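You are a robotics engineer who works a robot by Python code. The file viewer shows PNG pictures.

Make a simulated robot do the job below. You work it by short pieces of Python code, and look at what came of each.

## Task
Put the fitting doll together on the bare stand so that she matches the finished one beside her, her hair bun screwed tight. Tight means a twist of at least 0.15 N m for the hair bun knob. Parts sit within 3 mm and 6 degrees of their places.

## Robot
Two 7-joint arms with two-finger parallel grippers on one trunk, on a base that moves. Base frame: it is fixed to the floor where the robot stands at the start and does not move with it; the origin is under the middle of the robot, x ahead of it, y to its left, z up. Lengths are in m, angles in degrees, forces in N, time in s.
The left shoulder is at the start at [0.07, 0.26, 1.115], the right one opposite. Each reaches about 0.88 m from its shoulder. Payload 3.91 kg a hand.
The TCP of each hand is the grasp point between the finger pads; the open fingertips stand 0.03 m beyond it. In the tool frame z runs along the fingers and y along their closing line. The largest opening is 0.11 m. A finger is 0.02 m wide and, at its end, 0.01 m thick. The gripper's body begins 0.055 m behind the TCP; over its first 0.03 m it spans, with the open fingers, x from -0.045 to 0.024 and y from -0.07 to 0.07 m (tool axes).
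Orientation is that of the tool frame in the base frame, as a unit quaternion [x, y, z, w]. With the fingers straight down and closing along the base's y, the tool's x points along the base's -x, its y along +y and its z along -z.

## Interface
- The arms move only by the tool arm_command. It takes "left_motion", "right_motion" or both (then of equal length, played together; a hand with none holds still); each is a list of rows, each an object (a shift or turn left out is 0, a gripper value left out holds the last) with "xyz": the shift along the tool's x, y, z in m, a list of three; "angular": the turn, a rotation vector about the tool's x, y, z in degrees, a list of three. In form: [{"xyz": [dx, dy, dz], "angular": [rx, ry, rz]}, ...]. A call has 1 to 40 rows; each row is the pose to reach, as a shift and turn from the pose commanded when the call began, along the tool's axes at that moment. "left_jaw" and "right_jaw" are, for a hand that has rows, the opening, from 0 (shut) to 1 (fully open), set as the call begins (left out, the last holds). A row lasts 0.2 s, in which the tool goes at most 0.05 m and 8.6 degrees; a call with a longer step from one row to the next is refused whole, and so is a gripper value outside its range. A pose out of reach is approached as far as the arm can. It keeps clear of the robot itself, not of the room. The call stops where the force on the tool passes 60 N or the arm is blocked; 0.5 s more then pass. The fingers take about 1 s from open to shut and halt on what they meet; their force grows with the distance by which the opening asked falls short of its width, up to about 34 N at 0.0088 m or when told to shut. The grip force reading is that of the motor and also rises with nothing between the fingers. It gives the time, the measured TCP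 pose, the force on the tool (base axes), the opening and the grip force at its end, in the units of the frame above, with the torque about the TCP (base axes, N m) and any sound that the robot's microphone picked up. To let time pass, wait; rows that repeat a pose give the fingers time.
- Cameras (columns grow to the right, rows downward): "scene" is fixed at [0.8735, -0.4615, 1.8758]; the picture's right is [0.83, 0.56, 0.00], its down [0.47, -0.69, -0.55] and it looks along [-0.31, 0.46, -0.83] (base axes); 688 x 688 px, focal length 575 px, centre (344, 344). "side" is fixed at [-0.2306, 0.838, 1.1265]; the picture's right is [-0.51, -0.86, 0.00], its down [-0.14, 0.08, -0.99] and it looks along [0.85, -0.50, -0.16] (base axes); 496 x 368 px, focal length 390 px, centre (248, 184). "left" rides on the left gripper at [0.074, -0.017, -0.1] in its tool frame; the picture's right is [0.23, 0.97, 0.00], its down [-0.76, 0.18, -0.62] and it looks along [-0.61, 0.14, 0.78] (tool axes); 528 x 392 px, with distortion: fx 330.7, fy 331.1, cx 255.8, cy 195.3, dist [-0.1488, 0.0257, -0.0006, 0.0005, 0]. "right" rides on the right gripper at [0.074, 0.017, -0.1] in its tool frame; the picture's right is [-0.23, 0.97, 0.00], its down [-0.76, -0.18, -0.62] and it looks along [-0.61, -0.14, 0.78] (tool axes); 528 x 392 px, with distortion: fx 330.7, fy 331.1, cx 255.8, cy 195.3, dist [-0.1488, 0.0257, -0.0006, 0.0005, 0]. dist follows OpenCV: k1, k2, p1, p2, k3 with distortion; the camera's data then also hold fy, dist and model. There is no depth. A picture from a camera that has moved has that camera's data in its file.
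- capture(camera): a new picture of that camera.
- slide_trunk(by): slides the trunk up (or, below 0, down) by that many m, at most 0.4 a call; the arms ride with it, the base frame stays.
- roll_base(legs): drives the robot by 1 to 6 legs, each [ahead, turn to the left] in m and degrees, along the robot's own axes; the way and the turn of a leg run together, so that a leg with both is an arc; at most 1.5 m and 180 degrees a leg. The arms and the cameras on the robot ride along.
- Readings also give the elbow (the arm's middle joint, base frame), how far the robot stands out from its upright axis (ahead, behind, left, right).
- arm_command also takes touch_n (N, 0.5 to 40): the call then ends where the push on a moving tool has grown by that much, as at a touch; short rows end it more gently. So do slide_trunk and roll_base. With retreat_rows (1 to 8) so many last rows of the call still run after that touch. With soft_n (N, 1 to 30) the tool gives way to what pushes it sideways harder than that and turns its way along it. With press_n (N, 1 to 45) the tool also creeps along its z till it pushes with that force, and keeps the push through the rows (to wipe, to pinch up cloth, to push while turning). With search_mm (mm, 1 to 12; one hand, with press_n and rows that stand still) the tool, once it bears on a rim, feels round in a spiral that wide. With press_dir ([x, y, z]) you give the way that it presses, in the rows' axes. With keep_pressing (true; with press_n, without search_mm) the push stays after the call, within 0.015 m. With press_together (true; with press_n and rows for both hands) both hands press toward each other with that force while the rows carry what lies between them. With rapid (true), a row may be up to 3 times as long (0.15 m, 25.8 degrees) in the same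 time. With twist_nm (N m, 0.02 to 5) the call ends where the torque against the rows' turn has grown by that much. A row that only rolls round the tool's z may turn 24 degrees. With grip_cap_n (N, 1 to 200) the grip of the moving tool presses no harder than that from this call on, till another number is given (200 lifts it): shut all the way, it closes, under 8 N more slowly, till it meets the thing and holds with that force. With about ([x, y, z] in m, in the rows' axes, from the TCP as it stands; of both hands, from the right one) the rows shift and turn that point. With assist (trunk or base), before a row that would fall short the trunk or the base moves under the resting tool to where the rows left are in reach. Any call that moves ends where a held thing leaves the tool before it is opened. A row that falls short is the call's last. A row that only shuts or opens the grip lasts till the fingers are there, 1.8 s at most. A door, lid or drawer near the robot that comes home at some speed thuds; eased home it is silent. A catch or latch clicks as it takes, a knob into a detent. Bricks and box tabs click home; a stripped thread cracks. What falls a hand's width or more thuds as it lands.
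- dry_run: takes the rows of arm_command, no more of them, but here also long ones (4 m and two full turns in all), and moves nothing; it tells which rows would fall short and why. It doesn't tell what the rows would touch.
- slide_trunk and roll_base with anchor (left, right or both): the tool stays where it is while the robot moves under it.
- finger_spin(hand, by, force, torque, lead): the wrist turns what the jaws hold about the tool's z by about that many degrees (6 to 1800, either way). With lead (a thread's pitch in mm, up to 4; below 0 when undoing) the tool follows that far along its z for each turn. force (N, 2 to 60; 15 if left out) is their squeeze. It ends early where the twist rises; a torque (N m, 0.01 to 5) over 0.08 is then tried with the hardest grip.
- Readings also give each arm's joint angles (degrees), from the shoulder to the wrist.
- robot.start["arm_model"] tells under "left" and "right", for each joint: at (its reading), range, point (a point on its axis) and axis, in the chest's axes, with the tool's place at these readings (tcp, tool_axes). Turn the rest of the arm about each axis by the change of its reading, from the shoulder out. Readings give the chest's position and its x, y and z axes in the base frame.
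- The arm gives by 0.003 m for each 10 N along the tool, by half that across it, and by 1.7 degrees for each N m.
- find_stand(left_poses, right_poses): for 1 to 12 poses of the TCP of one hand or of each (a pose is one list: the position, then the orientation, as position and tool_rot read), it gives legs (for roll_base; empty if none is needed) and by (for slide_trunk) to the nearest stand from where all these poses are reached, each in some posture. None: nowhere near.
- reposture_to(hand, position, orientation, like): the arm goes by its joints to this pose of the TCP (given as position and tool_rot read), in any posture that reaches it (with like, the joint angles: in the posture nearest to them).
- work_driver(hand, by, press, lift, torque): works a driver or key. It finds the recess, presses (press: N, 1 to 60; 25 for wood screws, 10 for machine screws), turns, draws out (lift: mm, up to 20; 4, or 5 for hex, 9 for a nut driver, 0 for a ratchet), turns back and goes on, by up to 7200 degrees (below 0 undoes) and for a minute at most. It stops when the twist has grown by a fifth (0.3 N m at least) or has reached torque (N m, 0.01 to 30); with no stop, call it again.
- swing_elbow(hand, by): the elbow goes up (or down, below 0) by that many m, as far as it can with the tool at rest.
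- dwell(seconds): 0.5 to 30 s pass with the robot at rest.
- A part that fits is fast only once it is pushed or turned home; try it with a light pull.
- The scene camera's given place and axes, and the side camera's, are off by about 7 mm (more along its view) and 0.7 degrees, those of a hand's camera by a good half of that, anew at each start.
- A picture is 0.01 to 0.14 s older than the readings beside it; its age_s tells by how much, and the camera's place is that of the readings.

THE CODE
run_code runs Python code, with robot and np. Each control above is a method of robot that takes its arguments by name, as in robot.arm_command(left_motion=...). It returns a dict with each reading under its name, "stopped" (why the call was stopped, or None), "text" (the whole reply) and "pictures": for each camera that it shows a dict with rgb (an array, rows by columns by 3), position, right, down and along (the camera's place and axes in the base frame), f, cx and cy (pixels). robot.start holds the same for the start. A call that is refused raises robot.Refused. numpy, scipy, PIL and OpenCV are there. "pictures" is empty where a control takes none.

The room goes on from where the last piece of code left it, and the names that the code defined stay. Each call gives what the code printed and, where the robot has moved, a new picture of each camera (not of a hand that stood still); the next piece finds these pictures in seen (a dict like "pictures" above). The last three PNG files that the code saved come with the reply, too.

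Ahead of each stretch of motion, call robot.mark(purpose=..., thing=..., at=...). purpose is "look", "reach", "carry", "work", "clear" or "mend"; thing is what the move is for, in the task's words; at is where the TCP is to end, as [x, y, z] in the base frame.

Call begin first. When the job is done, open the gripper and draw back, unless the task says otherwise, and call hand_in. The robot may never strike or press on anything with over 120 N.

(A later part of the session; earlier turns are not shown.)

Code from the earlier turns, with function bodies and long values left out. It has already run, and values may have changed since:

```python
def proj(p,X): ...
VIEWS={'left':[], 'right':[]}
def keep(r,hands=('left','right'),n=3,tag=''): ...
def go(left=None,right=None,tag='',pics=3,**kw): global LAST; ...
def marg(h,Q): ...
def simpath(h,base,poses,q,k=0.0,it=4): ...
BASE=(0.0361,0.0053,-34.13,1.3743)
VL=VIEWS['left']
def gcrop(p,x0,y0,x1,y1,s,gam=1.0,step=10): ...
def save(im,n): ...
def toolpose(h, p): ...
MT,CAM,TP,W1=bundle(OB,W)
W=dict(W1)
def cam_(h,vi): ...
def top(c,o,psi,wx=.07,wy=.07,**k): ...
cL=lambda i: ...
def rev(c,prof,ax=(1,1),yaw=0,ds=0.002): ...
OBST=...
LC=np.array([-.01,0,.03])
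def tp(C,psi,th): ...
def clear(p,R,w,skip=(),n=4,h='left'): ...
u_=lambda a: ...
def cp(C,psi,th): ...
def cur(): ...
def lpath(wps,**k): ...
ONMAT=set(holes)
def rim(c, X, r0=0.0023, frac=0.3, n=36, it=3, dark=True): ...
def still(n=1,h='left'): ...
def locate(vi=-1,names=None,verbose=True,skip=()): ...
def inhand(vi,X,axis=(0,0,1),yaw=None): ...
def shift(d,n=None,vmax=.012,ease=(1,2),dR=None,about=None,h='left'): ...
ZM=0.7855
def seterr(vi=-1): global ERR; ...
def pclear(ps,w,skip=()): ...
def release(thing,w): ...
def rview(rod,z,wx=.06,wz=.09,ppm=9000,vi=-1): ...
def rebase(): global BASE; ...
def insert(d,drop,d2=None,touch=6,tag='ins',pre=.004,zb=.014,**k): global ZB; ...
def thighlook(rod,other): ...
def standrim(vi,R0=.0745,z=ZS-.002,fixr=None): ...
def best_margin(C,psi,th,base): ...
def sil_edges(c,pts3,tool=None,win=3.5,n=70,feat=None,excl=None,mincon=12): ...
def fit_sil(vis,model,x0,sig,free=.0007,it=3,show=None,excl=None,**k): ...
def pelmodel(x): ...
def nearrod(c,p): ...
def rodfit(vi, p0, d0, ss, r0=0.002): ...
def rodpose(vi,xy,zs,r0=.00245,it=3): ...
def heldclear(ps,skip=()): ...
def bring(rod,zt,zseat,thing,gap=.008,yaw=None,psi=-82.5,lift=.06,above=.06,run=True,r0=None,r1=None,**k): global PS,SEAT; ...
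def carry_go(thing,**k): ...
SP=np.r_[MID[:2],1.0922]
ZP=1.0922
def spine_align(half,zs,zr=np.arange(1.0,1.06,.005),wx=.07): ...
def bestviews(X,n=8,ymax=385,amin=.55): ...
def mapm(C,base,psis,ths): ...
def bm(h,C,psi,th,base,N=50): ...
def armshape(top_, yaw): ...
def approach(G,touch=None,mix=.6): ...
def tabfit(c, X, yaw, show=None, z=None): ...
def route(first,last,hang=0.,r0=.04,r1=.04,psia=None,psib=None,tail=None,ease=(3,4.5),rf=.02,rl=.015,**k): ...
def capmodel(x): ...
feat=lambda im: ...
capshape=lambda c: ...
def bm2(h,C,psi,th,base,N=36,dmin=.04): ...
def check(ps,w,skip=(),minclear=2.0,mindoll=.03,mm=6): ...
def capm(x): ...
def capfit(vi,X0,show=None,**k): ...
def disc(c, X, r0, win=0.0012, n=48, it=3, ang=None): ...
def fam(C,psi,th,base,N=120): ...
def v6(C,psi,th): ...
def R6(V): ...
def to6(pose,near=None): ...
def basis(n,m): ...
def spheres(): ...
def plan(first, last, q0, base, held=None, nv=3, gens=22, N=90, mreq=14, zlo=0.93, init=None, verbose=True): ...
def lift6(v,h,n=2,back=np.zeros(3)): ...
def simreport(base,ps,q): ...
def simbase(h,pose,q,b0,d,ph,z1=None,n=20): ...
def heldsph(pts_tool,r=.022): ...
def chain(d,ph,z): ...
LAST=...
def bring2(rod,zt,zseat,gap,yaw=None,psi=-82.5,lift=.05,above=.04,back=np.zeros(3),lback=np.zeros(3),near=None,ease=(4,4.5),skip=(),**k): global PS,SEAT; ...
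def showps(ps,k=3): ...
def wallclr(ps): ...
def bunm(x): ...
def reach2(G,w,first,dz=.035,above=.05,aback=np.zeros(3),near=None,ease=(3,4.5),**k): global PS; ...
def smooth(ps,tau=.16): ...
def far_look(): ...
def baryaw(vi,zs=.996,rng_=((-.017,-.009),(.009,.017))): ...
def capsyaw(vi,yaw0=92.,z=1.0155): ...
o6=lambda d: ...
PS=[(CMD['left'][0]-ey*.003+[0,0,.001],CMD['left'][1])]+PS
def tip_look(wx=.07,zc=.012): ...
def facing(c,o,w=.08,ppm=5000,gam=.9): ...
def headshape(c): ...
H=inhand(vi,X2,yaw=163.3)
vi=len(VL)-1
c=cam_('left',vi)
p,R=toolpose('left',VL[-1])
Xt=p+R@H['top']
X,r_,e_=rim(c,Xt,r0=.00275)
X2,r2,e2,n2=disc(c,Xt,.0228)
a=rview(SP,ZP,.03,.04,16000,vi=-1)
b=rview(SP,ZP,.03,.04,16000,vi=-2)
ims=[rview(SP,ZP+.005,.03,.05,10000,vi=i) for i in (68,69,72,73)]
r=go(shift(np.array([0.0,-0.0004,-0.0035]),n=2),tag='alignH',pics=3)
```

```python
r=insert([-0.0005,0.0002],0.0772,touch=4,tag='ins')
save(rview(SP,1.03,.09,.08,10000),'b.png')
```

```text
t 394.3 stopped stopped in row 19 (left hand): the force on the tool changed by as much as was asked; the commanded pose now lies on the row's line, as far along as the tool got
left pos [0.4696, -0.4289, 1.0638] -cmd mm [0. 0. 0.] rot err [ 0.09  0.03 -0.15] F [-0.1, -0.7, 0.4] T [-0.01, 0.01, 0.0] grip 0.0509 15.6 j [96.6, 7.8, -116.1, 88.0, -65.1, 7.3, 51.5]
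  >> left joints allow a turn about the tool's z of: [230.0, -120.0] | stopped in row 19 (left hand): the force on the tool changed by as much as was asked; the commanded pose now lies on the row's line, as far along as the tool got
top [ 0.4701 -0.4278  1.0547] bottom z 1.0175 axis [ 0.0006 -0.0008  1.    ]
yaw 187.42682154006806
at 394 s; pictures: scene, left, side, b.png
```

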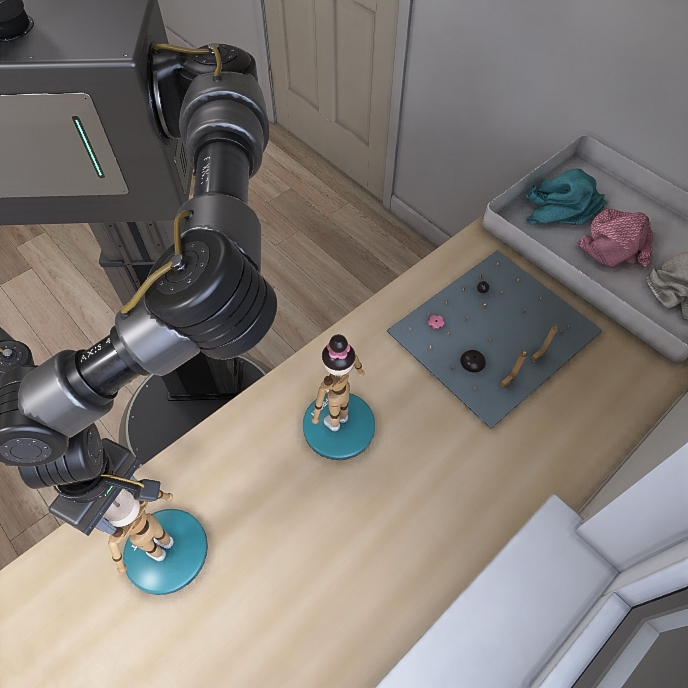

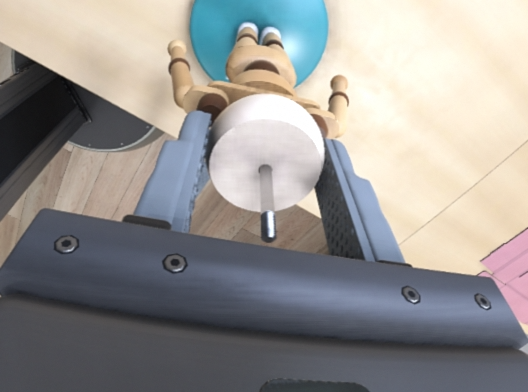

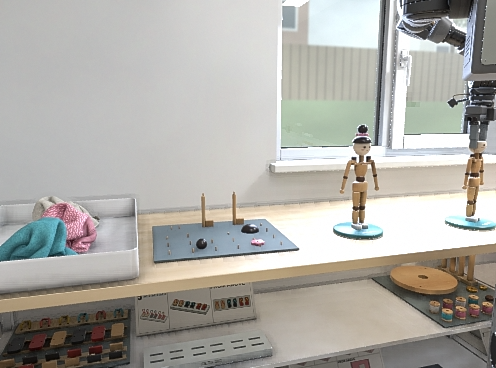

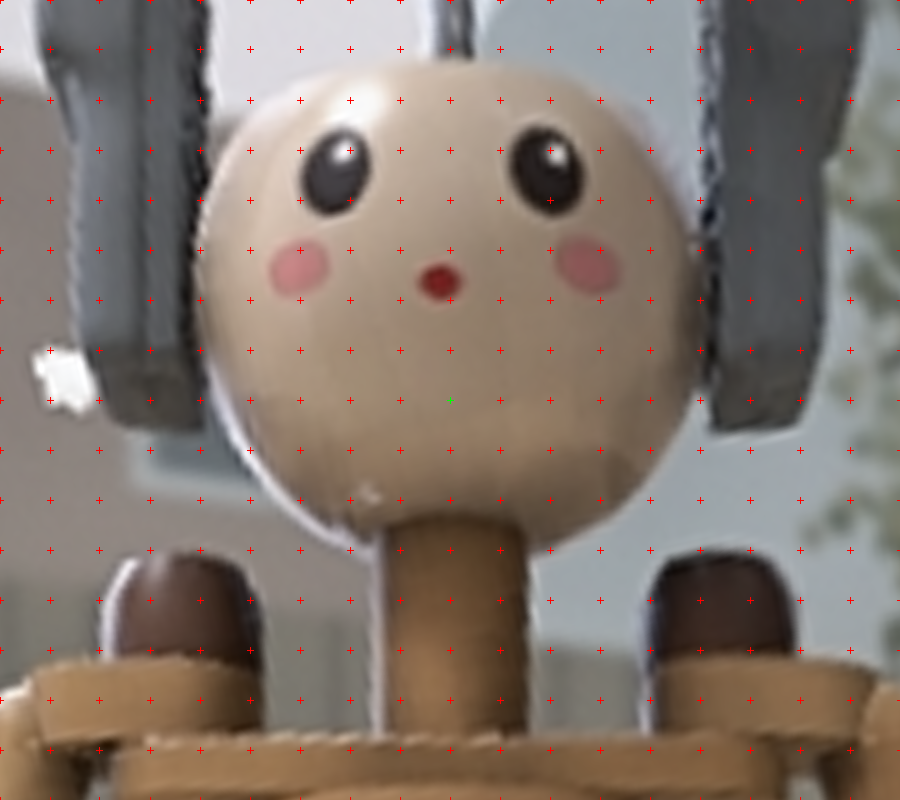

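```python
Xh=W['hair']-[0,0,.01]; bv=bestviews(Xh,40); print(bv)
sel=sorted(bv,key=lambda b:b[2])[:4]+bv[:4]
ims=[facing(cL(b[1]),Xh,.075,ppm=4000,gam=.6) for b in sel]; print(sel)
save(np.vstack([np.hstack(ims[:4]),np.hstack(ims[4:])]),'a.png')
D=np.array([0.5967,-0.0444,1.075]); bv2=bestviews(D,8); print(bv2)
ims=[facing(cam_('right',4),D,.09,ppm=4400,gam=.7)]+[facing(cL(b[1]),D,.09,ppm=4400,gam=.7) for b in bv2[:2]]
save(np.hstack(ims),'b.png'); print(LC)
```

```text
[(0.212, 8, 45, 106), (0.213, 7, 44, 106), (0.235, 6, 48, 109), (0.236, 22, 54, 174), (0.26, 93, 67, 35), (0.26, 94, 67, 35), (0.293, 92, 69, 33), (0.392, 5, 54, 130), (0.489, 0, 54, 164), (0.634, 1, 63, 164)]
[(0.213, 7, 44, 106), (0.212, 8, 45, 106), (0.235, 6, 48, 109), (0.236, 22, 54, 174), (0.212, 8, 45, 106), (0.213, 7, 44, 106), (0.235, 6, 48, 109), (0.236, 22, 54, 174)]
[]
[-0.01  0.    0.03]
at 394 s; pictures: a.png, b.png
```

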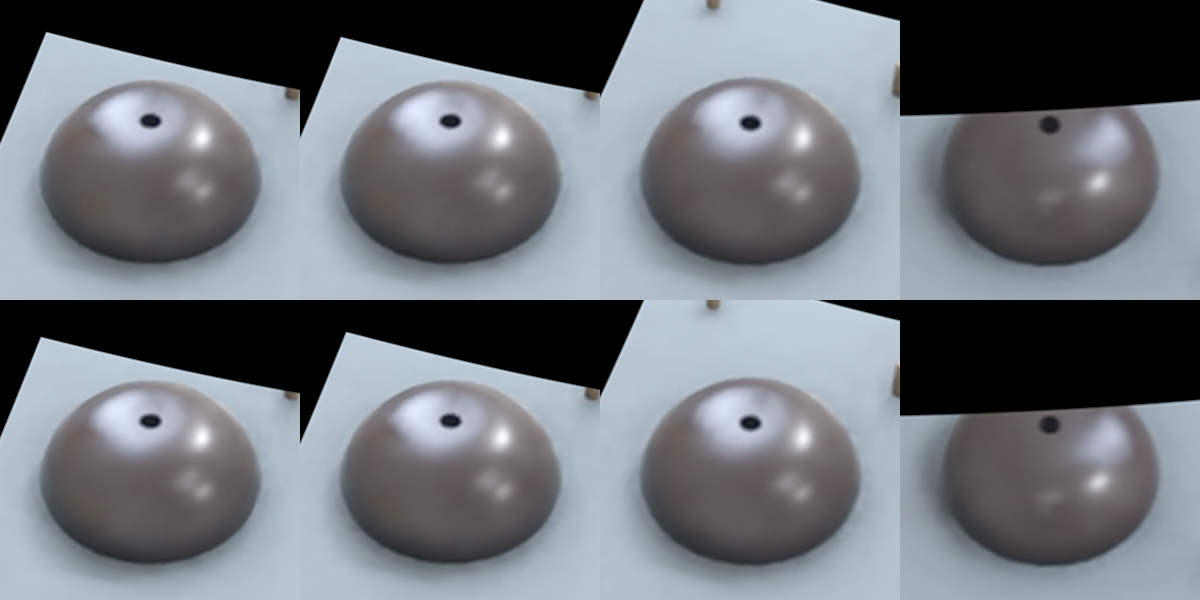

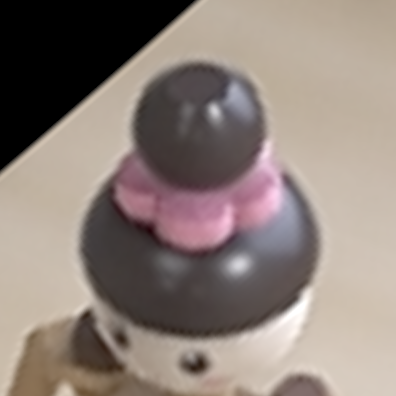

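```python
def hairmodel(x):
    cx,cy,Rh,zc,zt,zb=x; t=np.linspace(0,2*np.pi,72,endpoint=False); out=[]
    for z in np.linspace(zb,zt,14):
        r=np.sqrt(max(1e-6,Rh**2-(z-zc)**2)); out.append(np.c_[cx+r*np.cos(t),cy+r*np.sin(t),np.full(72,z)])
    return np.vstack(out)
xh,offs=fit_sil([6,7,8,93,92],hairmodel,np.array([*W['hair'][:2],.028,ZM-.006,.8058,ZM]),np.array([.002,.002,.004,.01,.0005,.001]),show='a.png')
print('base r',np.sqrt(xh[2]**2-(xh[5]-xh[3])**2),'top r',np.sqrt(xh[2]**2-(xh[4]-xh[3])**2))
for k,v in OBST.items():
    d=np.linalg.norm(v[:,:2]-W['hair'][:2],axis=1); 
    if d.min()<.13: print(k,v[d.argmin()],d.min().round(3),v[:,2].max().round(3))
print(ONMAT)
```

```text
fit [0.7579 0.2518 0.0284 0.7856 0.805  0.7921] +- [0.0005 0.0008 0.0001 0.0007 0.0008 0.0007] offs [-0.2 -0.2 -0.2  0.3 -0.2  0.4  2.4 -3.2  2.3 -3.1] n [56, 52, 50, 49, 58] med 0.51
base r 0.02761432063769782 top r 0.02071346723028826
hair [0.7591 0.2477 0.8055] 0.0 0.806
flower [0.6577 0.288  0.7855] 0.109 0.794
pA_toe [0.6976 0.3382 0.7855] 0.109 0.795
p2 [0.681  0.2814 0.7855] 0.085 0.79
p3 [0.7633 0.3186 0.7855] 0.071 0.79
p7 [0.7306 0.2067 0.7855] 0.05 0.795
p8 [0.791  0.1892 0.7855] 0.067 0.794
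post1 [0.8341 0.228  0.7855] 0.078 0.888
post2 [0.8621 0.3231 0.7855] 0.128 0.889
{'hair', 'flower'}
at 394 s; pictures: a.png
```

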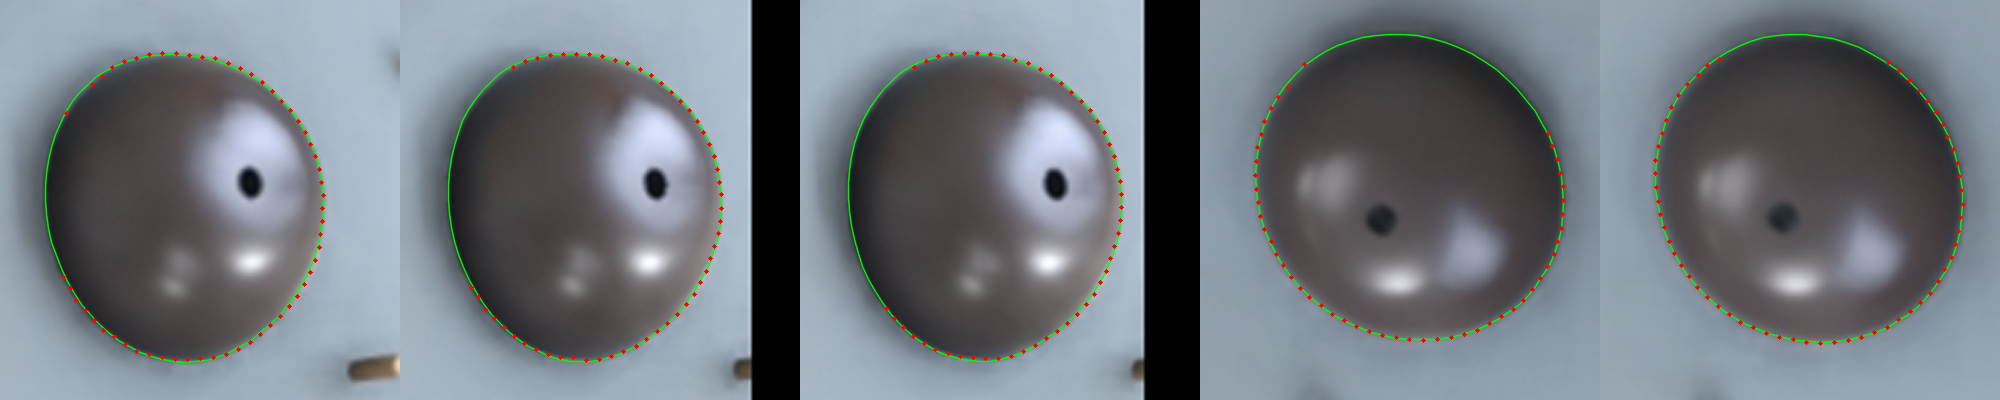

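```python
def hairmodel(x):
    cx,cy=x[:2]; t=np.linspace(0,2*np.pi,72,endpoint=False); out=[]
    a,b,z0,zb=x[2:]
    for z in np.linspace(zb,.8058,16):
        r=a*np.sqrt(max(1e-6,1-((z-z0)/b)**2)); out.append(np.c_[cx+r*np.cos(t),cy+r*np.sin(t),np.full(72,z)])
    return np.vstack(out)
xh,offs=fit_sil([6,7,8,93,92],hairmodel,np.array([*W['hair'][:2],.0275,.023,ZM-.001,ZM]),np.array([.0003,.0003,.002,.005,.005,.001]),show='a.png',free=.0005)
for z in np.linspace(xh[5],.8058,9): print(round((z-ZM)*1000,1),round(1000*xh[2]*np.sqrt(max(0,1-((z-xh[4])/xh[3])**2)),1))
for i in (6,7,8,92,93):
    X,r_,e_=rim(cL(i),W['hair'],r0=.0026); print(i,(X-W['hair'])*1000,r_,e_)
```

```text
fit [0.759  0.2483 0.0278 0.0227 0.7879 0.7892] +- [0.0004 0.0004 0.0001 0.0005 0.0007 0.0007] offs [-0.6  1.4 -0.6  1.7 -0.6  1.7  0.8 -0.1  0.7 -0. ] n [56, 52, 50, 50, 58] med 0.54
3.7 27.7
5.8 27.5
7.9 27.0
9.9 26.2
12.0 25.2
14.1 23.8
16.2 22.1
18.2 19.9
20.3 17.1
6 [0.0044 0.0115 0.    ] 0.002662130968171712 0.03411335233869652
7 [-0.002 -0.016  0.   ] 0.002682011147532208 0.031373483689687814
8 [-0.0028  0.0087  0.    ] 0.002692415010877531 0.038653646114237016
92 [-0.1083  0.1529  0.    ] 0.0025811587332454427 0.11001239311447635
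93 [-0.1256  0.024   0.    ] 0.0026410456294921783 0.08087930440024768
at 394 s; pictures: a.png
```

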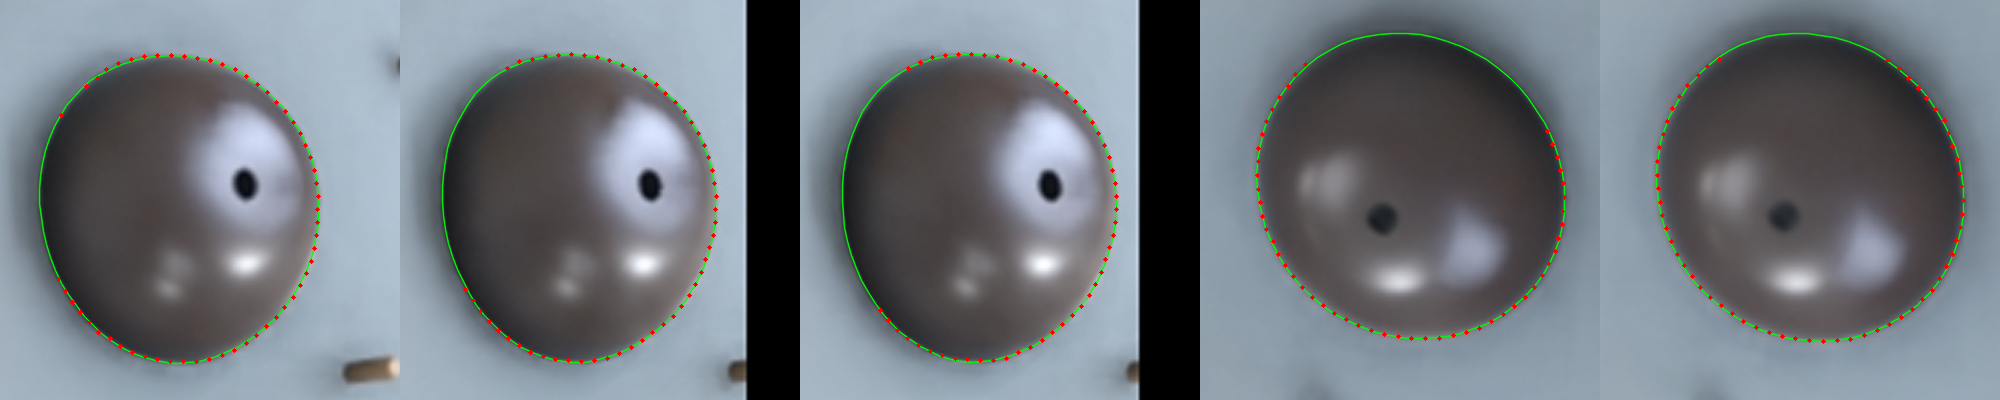

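```python
zs_=np.array([0,.003,.006,.010,.014,.017,.0203])
def hairmodel(x):
    t=np.linspace(0,2*np.pi,72,endpoint=False); return np.vstack([np.c_[x[0]+r*np.cos(t),x[1]+r*np.sin(t),np.full(72,ZM+z)] for z,r in zip(zs_,x[2:])])
xh,offs=fit_sil([6,7,8,93,22],hairmodel,np.array([*W['hair'][:2],.027,.0275,.027,.0255,.022,.018,.012]),np.array([.0002,.0002]+[.002]*7),show='a.png',free=.0002,feat=lambda im:-im[...,2],it=4)
```

```text
fit [0.7591 0.2478 0.0277 0.0281 0.0271 0.0251 0.0222 0.018  0.012 ] +- [0.0001 0.0001 0.0001 0.     0.0001 0.0001 0.0001 0.002  0.002 ] offs [ 0.  -0.  -0.  -0.1  0.  -0.  -0.1  0.1  0.3  0.1] n [70, 70, 70, 70, 47] med 0.41
None (first, last, q0, base, held=None, nv=3, gens=22, N=90, mreq=14, zlo=0.93, init=None, verbose=True, lean=0.006)
at 394 s; pictures: a.png
```

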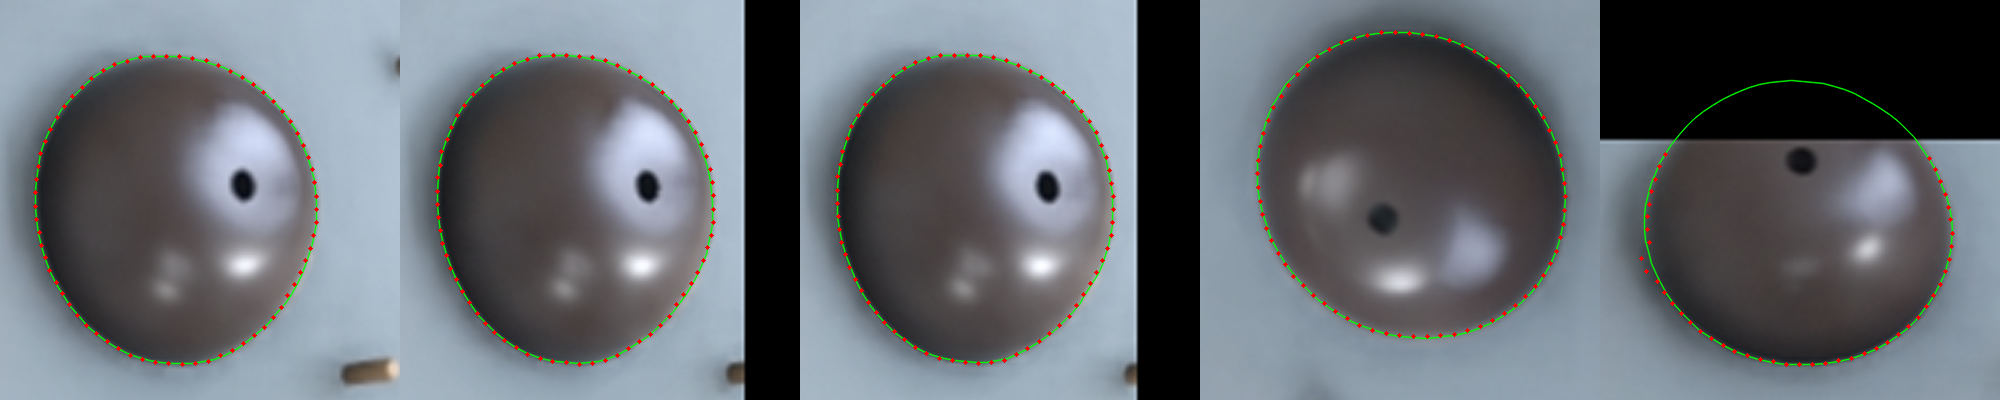

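```python
OBST['S_head']=headshape([SP[0],SP[1],1.018])
hp=[(0,.0277),(.003,.028),(.006,.0271),(.01,.0251),(.014,.0222),(.017,.018),(.0203,.012)]
OBST['hair']=rev(np.r_[W['hair'][:2],ZM],hp)
for psi in range(-100,101,20):
    C=np.r_[W['hair'][:2],ZM+.003]-.01*u_(psi); p,R=tp(C,psi,0)
    ps=lpath([cp(C+[0,0,.08],psi,0),cp(C,psi,0)]) if False else [tp(C+[0,0,z],psi,0) for z in (.1,.1,.1,.1,.08,.04,0)]
    Q,E=simpath('left',BASE,ps,VL[117]['j']*np.pi/180)
    print(psi,clear(p,R,.068,n=4),marg('left',Q[-1:]).round(),E[-1].round(4))
```

```text
-100 [(6.2, 'hair', 5), (24.6, 'post1', 0), (37.3, 'p7', 5), (39.9, 'p2', 5)] [32.] 0.0
-80 [(6.2, 'hair', 5), (25.0, 'p7', 5), (26.7, 'post1', 0), (45.6, 'p2', 5)] [31.] 0.0
-60 [(6.2, 'hair', 5), (10.7, 'p7', 5), (22.4, 'post1', 0), (49.0, 'p3', 2)] [31.] 0.0
-40 [(5.8, 'p7', 5), (6.2, 'hair', 2), (29.7, 'post1', 8), (34.6, 'p3', 2)] [31.] 0.0
-20 [(5.1, 'p7', 5), (6.2, 'hair', 2), (24.1, 'post1', 8), (26.1, 'p3', 2)] [31.] 0.0
0 [(6.2, 'hair', 2), (17.5, 'p7', 5), (24.1, 'post1', 8), (26.1, 'p8', 5)] [31.] 0.0
20 [(6.2, 'hair', 5), (21.9, 'p8', 5), (27.8, 'p3', 2), (30.7, 'p7', 5)] [31.] 0.0
40 [(6.2, 'hair', 5), (21.6, 'p8', 5), (39.1, 'p3', 2), (39.5, 'post1', 5)] [32.] 0.0
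60 [(6.2, 'hair', 2), (25.3, 'post1', 0), (27.6, 'p8', 5), (40.5, 'p2', 2)] [32.] 0.0
80 [(6.2, 'hair', 2), (24.6, 'post1', 0), (37.3, 'p7', 2), (39.9, 'p2', 2)] [32.] 0.0
100 [(6.2, 'hair', 2), (25.0, 'p7', 2), (26.7, 'post1', 0), (45.6, 'p2', 2)] [33.] 0.0
at 394 s; pictures: none, as the robot has not moved
```

```python
r=release('head',.068); keep(r,['right'],2,'head on')
psi=12.
G=dict(k='hair',psi=psi,th=0.,w=.068,C=np.r_[W['hair'][:2],ZM+.003]-.01*u_(psi)+.0004*u_(psi+90),fov=.08)
a=to6(cur()); first=lift6(a,.045,back=np.r_[.02*u_(7.3)[:2],0])
ok=reach2(G,.068,first,dz=.03,above=.05,near=a[3],init=[[.68,-.30,1.01,10,-12,-25],[.745,-.04,.92,10,-10,-42],[.755,.17,.90,12,-3,-15]]); print(ok)
save(rview(SP,1.04,.09,.09,9000),'b.png')
```

```text
t 395.1 stopped None
left pos [0.4697, -0.429, 1.0636] -cmd mm [-1.5 -0.7  0.2] rot err [ 0.09  0.03 -0.15] F [-0.3, -0.2, -0.4] T [0.01, 0.02, -0.01] grip 0.0674 0.0 j [96.5, 7.8, -116.1, 87.9, -65.1, 7.3, 51.4]
  >> left joints allow a turn about the tool's z of: [230.0, -120.0]
vias [[0.66, -0.25, 0.94, 14.37, -21.87, -6.96], [0.74, -0.08, 0.88, 22.55, -15.33, -34.47], [0.74, 0.19, 0.88, 20.2, 2.32, -17.55]] cost 1.1 pen 0.0
26 rows, margins [18, 17, 19, 23, 26, 29, 27, 26, 26, 25, 25, 25, 25, 24, 23, 22, 20, 19, 18, 18, 19, 19, 15, 14, 13, 12] doll 0.104 err 0.0 end [  47.   77. -135.   69.   -3.   12.  -15.]
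[[0.464, -0.429, 1.044, 7.256, 0.139], [0.555, -0.354, 1.022, 10.158, 9.287], [0.653, -0.244, 0.948, 14.704, 21.023], [0.719, -0.105, 0.898, 20.547, 31.57], [0.736, 0.064, 0.883, 21.268, 25.906], [0.743, 0.227, 0.872, 14.67, 5.761], [0.746, 0.247, 0.818, 12.0, 0.0]] max lean 32.0
(np.float64(0.127), np.float64(0.123), 'elbow top', np.float64(1.52))
25 rows; margin 13.0 err 0.0 doll: arm 0.104 hand 77.1 end [  52.   82. -134.   75.   -9.   10.  -20.] [((6.4, 2), 'S_head'), ((20.7, 5), 'hair'), ((28.3, 2), 'S_capN'), ((28.4, 5), 'S_capF')] every row is in reach
True
at 395 s; pictures: scene, left, side, b.png
```

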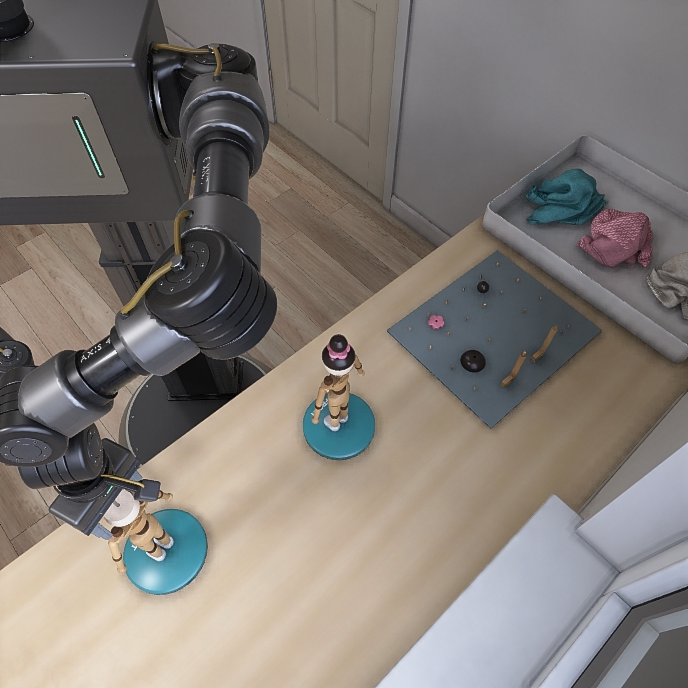

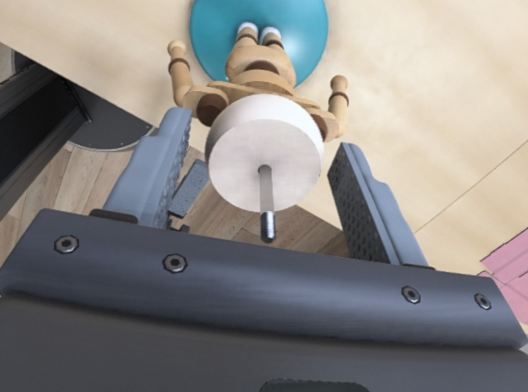

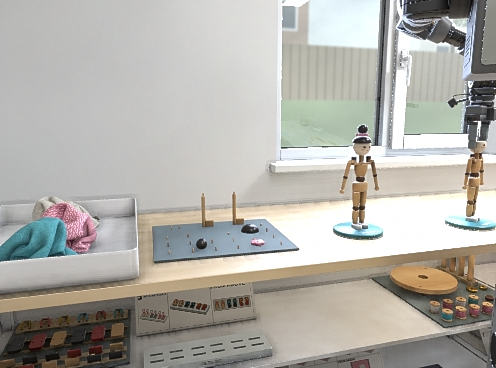

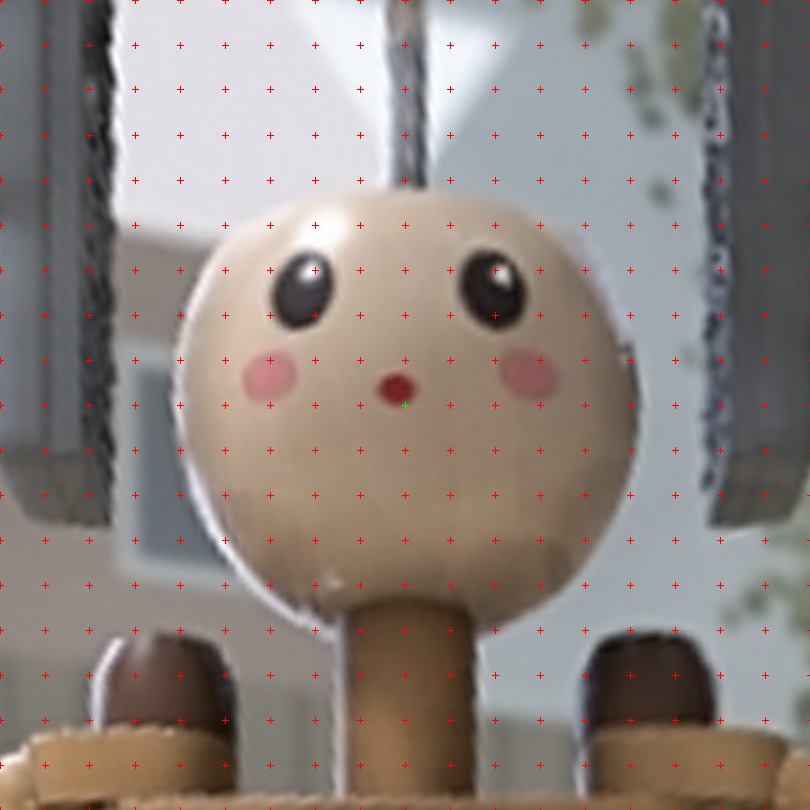

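```python
OBST['spine']=rev(np.r_[SP[:2],1.055],[(0,.0025),(ZP-1.055,.0025)])
pc=pclear(PS,.068); print(pc); showps(PS[:8],1)
if pc[0][0][0]>4:
    robot.mark(purpose='reach',thing='hair',at=[float(x) for x in tp(G['C'],G['psi'],0)[0]])
    r=go(PS,tag='prehair',pics=4); keep(r,['right'],2,'away'); locate(); print(seterr())
    save(top(cam_('left',len(VL)-1),W['hair'],G['psi'],.1,.1,ppm=7000),'a.png')
```

```text
[((6.4, 2), 'S_head'), ((20.7, 5), 'hair'), ((28.3, 2), 'S_capN'), ((28.4, 5), 'S_capF')]
[[0.464, -0.429, 1.044, 7.256, 0.139], [0.474, -0.428, 1.068, 7.26, 0.126], [0.502, -0.405, 1.058, 8.152, 2.772], [0.529, -0.379, 1.041, 9.154, 6.027], [0.555, -0.354, 1.022, 10.158, 9.287], [0.581, -0.328, 1.003, 11.167, 12.532], [0.606, -0.302, 0.984, 12.243, 15.585], [0.63, -0.274, 0.965, 13.417, 18.397]] max lean 18.0
t 400.5 stopped None
left pos [0.7596, 0.2493, 0.8496] -cmd mm [3.4 0.2 1.4] rot err [ 0.11  0.01 -0.29] F [0.4, 0.3, 0.5] T [0.03, 0.0, 0.04] grip 0.0674 0.0 j [46.6, 83.4, -125.3, 75.0, -11.7, 10.0, -22.4]
  >> left joints allow a turn about the tool's z of: [150.0, -200.0]
view 123 shift [ 0.3 -0.3 -0.1] [-0. -0.  0.] true-cmd [3.5 0.3 1.5] [ 0.07 -0.08 -0.27] {'hair': [0.0, -0.0]}
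[0.0035 0.0003 0.0015]
at 401 s; pictures: scene, left, side, a.png
```

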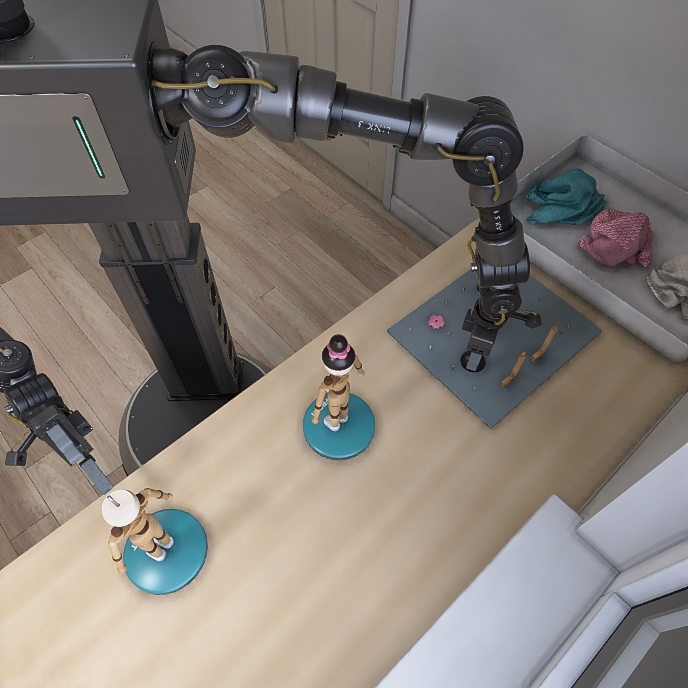

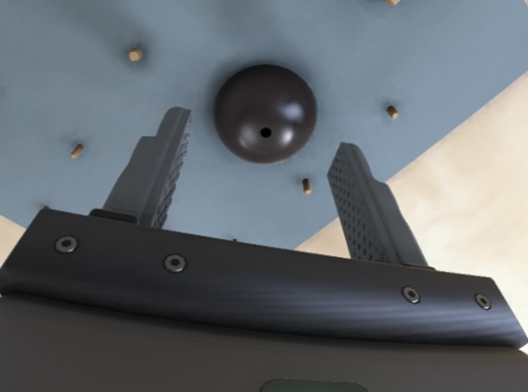

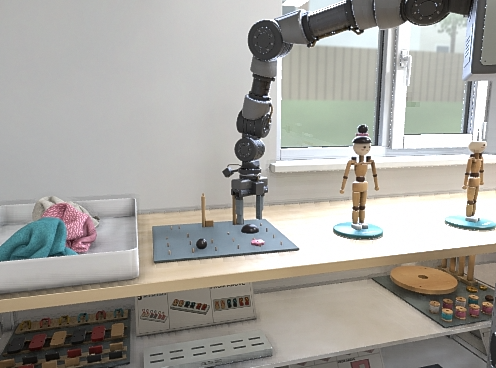

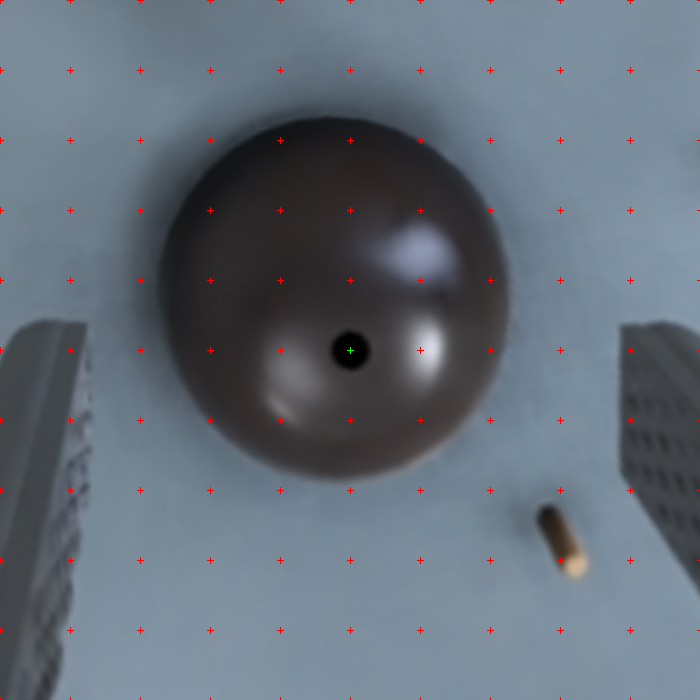

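```python
G['C'][2]=ZM+.0035
ok=approach(G,touch=3,mix=.8); vi=len(VL)-1; p,R=TP['left',vi]
print('hair top in tool',(R.T@(W['hair']-p))*1000,'tip z over mat',((p+R@LC)[2]-ZM-.002)*1000)
save(gcrop(VL[vi],140,60,400,260,4,gam=.7),'a.png')
```

```text
5 [((5.7, 5), 'hair'), ((22.3, 5), 'p8'), ((25.3, 2), 'p3'), ((26.0, 5), 'p7')]
t 402.2 stopped None
left pos [0.7582, 0.2469, 0.8203] -cmd mm [ 2.6 -1.1  2.5] rot err [ 0.11  0.01 -0.29] F [0.7, 1.2, 0.0] T [-0.01, -0.02, -0.01] grip 0.0674 0.1 j [41.1, 78.2, -125.5, 69.5, -6.3, 11.4, -18.6]
  >> left joints allow a turn about the tool's z of: [160.0, -200.0]
view 124 shift [ 1.5  0.3 -0.6] [ 0. -0. -0.] true-cmd [ 3.5 -0.3  1.9] [ 0.02  0.07 -0.33] {'hair': [-0.0, -0.0]}
hair top in tool [-0.0402 -0.0055 13.8341] tip z over mat 2.1419254485552948
at 402 s; pictures: scene, left, side, a.png
```

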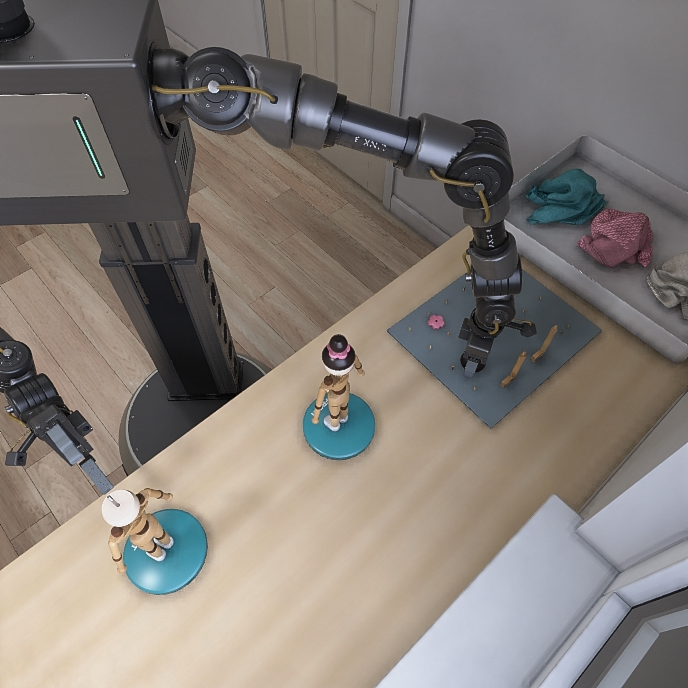

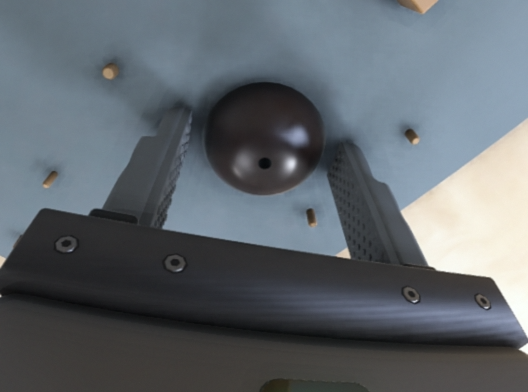

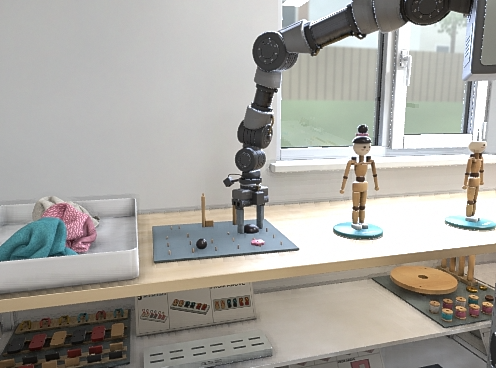

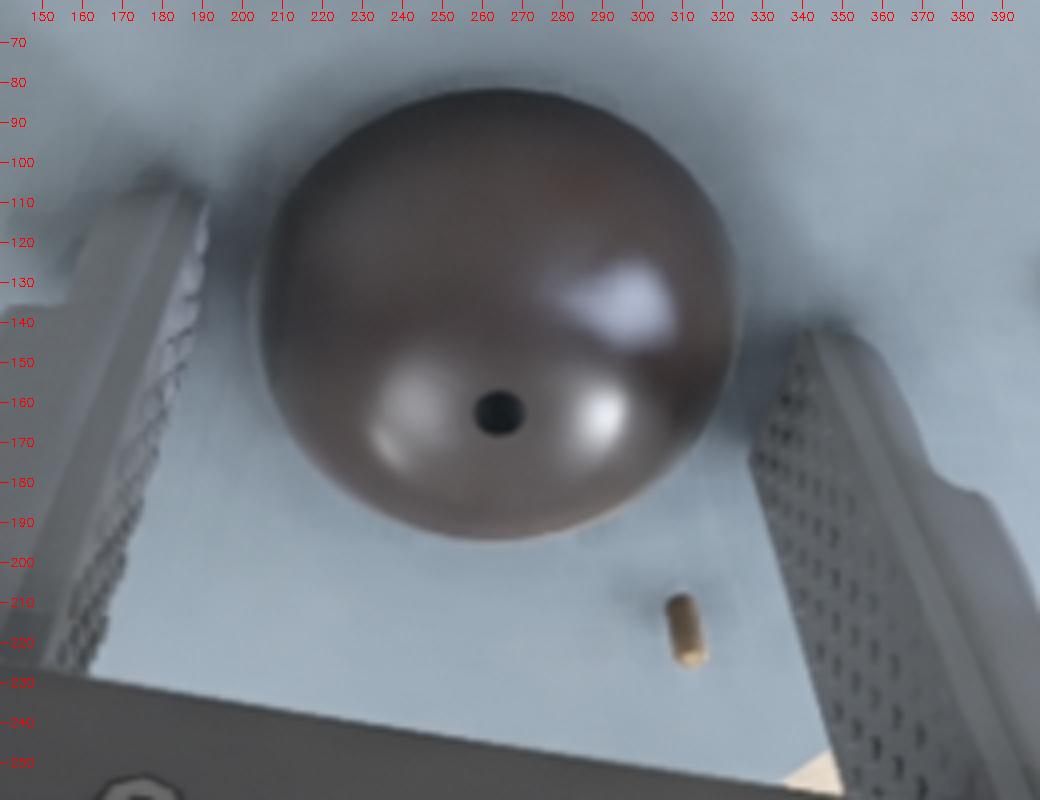

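```python
r=go(shift(np.array([0,0.0002,-0.0015]),n=1),tag='low',pics=0)
r=go(still(),tag='griphair',left_jaw=0,grip_cap_n=7,pics=2)
r=go(still(),tag='griphair2',left_jaw=0,grip_cap_n=15,pics=4)
locate(-2); locate(); vi=len(VL)-1
for i in (vi-2,vi-1,vi):
    c=cam_('left',i); X,r_,e_=rim(c,W['hair'],r0=.0026); p,R=TP['left',i]; print(i,(R.T@(X-p))*1000,r_,e_,p)
save(np.hstack([gcrop(VL[i],170,60,360,220,3,gam=.7) for i in (vi-2,vi)]),'a.png')
```

```text
t 402.8 stopped None
left pos [0.7584, 0.2469, 0.819] -cmd mm [ 2.8 -1.3  2.7] rot err [ 0.13 -0.1  -0.29] F [-0.4, 0.1, 0.7] T [0.0, -0.03, 0.0] grip 0.0674 0.1 j [40.9, 77.9, -125.5, 69.2, -6.1, 11.5, -18.4]
  >> left joints allow a turn about the tool's z of: [160.0, -200.0]
t 404.0 stopped None
left pos [0.7584, 0.2468, 0.8192] -cmd mm [ 2.8 -1.4  2.9] rot err [ 0.11  0.01 -0.29] F [-0.6, -0.6, -0.1] T [-0.01, 0.01, 0.03] grip 0.0562 4.5 j [40.9, 78.0, -125.4, 69.3, -6.2, 11.5, -18.4]
  >> left joints allow a turn about the tool's z of: [160.0, -200.0]
t 404.9 stopped None
left pos [0.758, 0.2466, 0.8188] -cmd mm [ 2.4 -1.6  2.5] rot err [ 0.13 -0.1  -0.18] F [0.5, -0.3, -0.1] T [0.01, -0.01, -0.01] grip 0.0557 13.9 j [40.8, 77.9, -125.4, 69.2, -6.1, 11.4, -18.4]
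  >> left joints allow a turn about the tool's z of: [160.0, -200.0]
view 125 shift [ 1.5  0.5 -0.7] [ 0. -0. -0.] true-cmd [ 4.1 -0.1  2. ] [ 0.11  0.01 -0.31] {'hair': [-0.0, -0.0]}
view 126 shift [ 1.6  0.6 -0.8] [ 0. -0. -0.] true-cmd [ 3.8 -0.2  1.5] [ 0.12  0.   -0.3 ] {'hair': [-0.0, -0.1]}
124 [-0.0898  0.0545 13.8341] 0.002750790812856467 0.034247607130753276 [0.7591 0.2477 0.8196]
125 [-0.8335  0.3654 12.5109] 0.00269786377733267 0.01706512534452938 [0.7598 0.2482 0.8183]
126 [-0.5145  0.2681 12.0076] 0.002694302061999126 0.012442408561791482 [0.7595 0.248  0.8178]
at 405 s; pictures: scene, left, side, a.png
```

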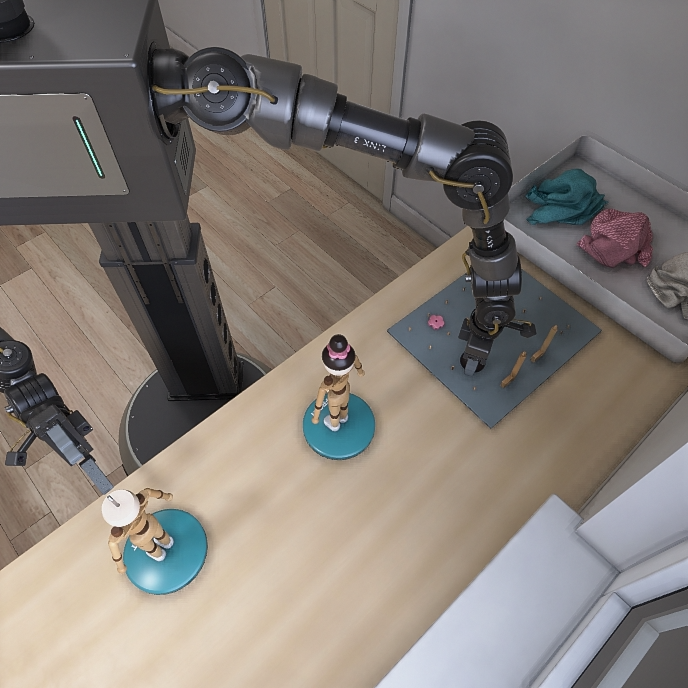

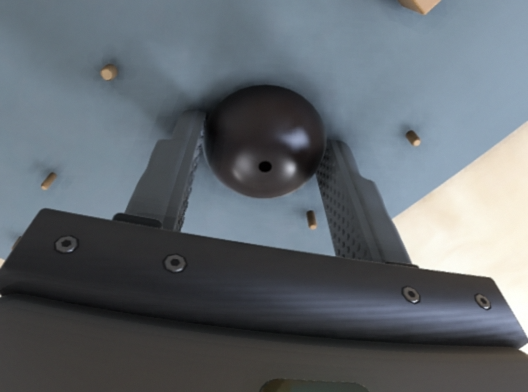

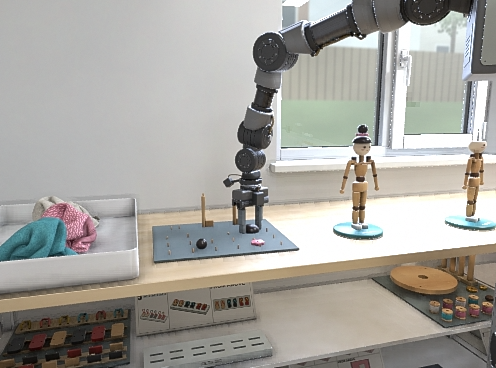

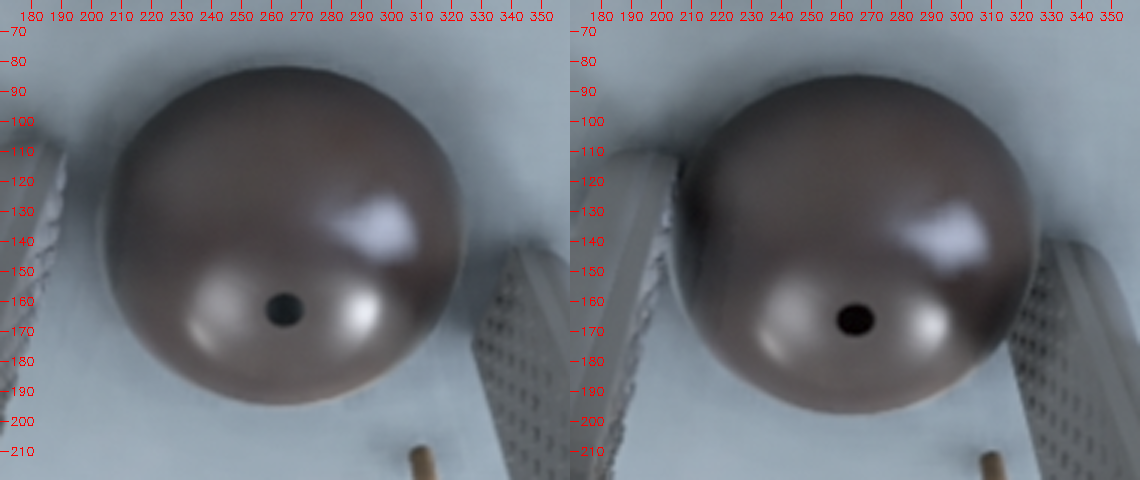

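```python
vi=len(VL)-1; c=cam_('left',vi); X,r_,e_=rim(c,W['hair'],r0=.0026)
H=inhand(vi,X); H['len']=W['hair'][2]-ZM; H['k']='hair'; H['w']=LAST['left_grip_width']; ONMAT.discard('hair'); seterr()
H['top']=H['top']+.0004*(H['top']-np.array([.074,-.017,-.1]))/.135
p,R=TP['left',vi]; H['pts']=(OBST.pop('hair')-p)@R; print(H['top'],H['axis']); H['uv']=proj(c,X)[0]
ok=bring2(SP,ZP,1.055,.007,psi=10.,lift=.05,above=.03,init=[[.755,.15,.905,12,-3,-17],[.745,-.05,.93,10,-10,-42],[.66,-.29,1.03,10,-10,-22]]); print(ok); showps(PS,3); print(wallclr(PS))
```

```text
[-0.0007  0.0003  0.0123] [ 0.0004 -0.002  -1.    ]
seat [(4.0, 'S_head', 5), (25.0, 'spine', 5), (25.5, 'S_pelvis', 5), (44.1, 'S_neck', 5)] [(7.5, 'S_head', 5), (29.0, 'spine', 5)]
vias [[0.75, 0.12, 0.9, 10.16, -3.49, -12.5], [0.73, -0.07, 0.89, 2.45, -15.53, -35.1], [0.64, -0.27, 0.96, -20.66, -33.19, -7.98]] cost 1.17 pen 0.0
29 rows, margins [22, 22, 24, 27, 30, 31, 32, 33, 34, 35, 35, 35, 35, 34, 34, 34, 31, 28, 26, 23, 21, 18, 16, 15, 16, 16, 17, 18, 19] doll 0.106 err 0.0 end [  99.    8. -116.   89.  -65.   10.  -23.]
held [(12.4, 'spine'), (13.7, 'S_pelvis'), (19.7, 'p7'), (31.3, 'S_head'), (41.5, 'p8'), (43.6, 'p3')]
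26 rows; margin 15.0 err 0.0 doll: arm 0.106 hand 81.8 end [ 104.    9. -114.   91.  -68.   13.  -22.] [((13.1, 5), 'spine'), ((14.3, 5), 'S_pelvis'), ((26.3, 5), 'p7'), ((27.7, 5), 'p8')] every row is in reach
True
[[0.746, 0.246, 0.795, 12.0, 0.0], [0.746, 0.197, 0.86, 11.275, 5.116], [0.742, 0.068, 0.892, 7.947, 20.036], [0.726, -0.062, 0.896, 1.331, 32.796], [0.685, -0.174, 0.924, -9.353, 32.465], [0.627, -0.268, 0.972, -24.132, 28.607], [0.56, -0.34, 1.038, -42.555, 18.442], [0.495, -0.396, 1.103, -60.929, 5.321], [0.469, -0.419, 1.107, -68.53, 0.118]] max lean 34.0
(np.float64(0.113), np.float64(0.101), 'elbow top', np.float64(1.55))
at 405 s; pictures: scene, side
```

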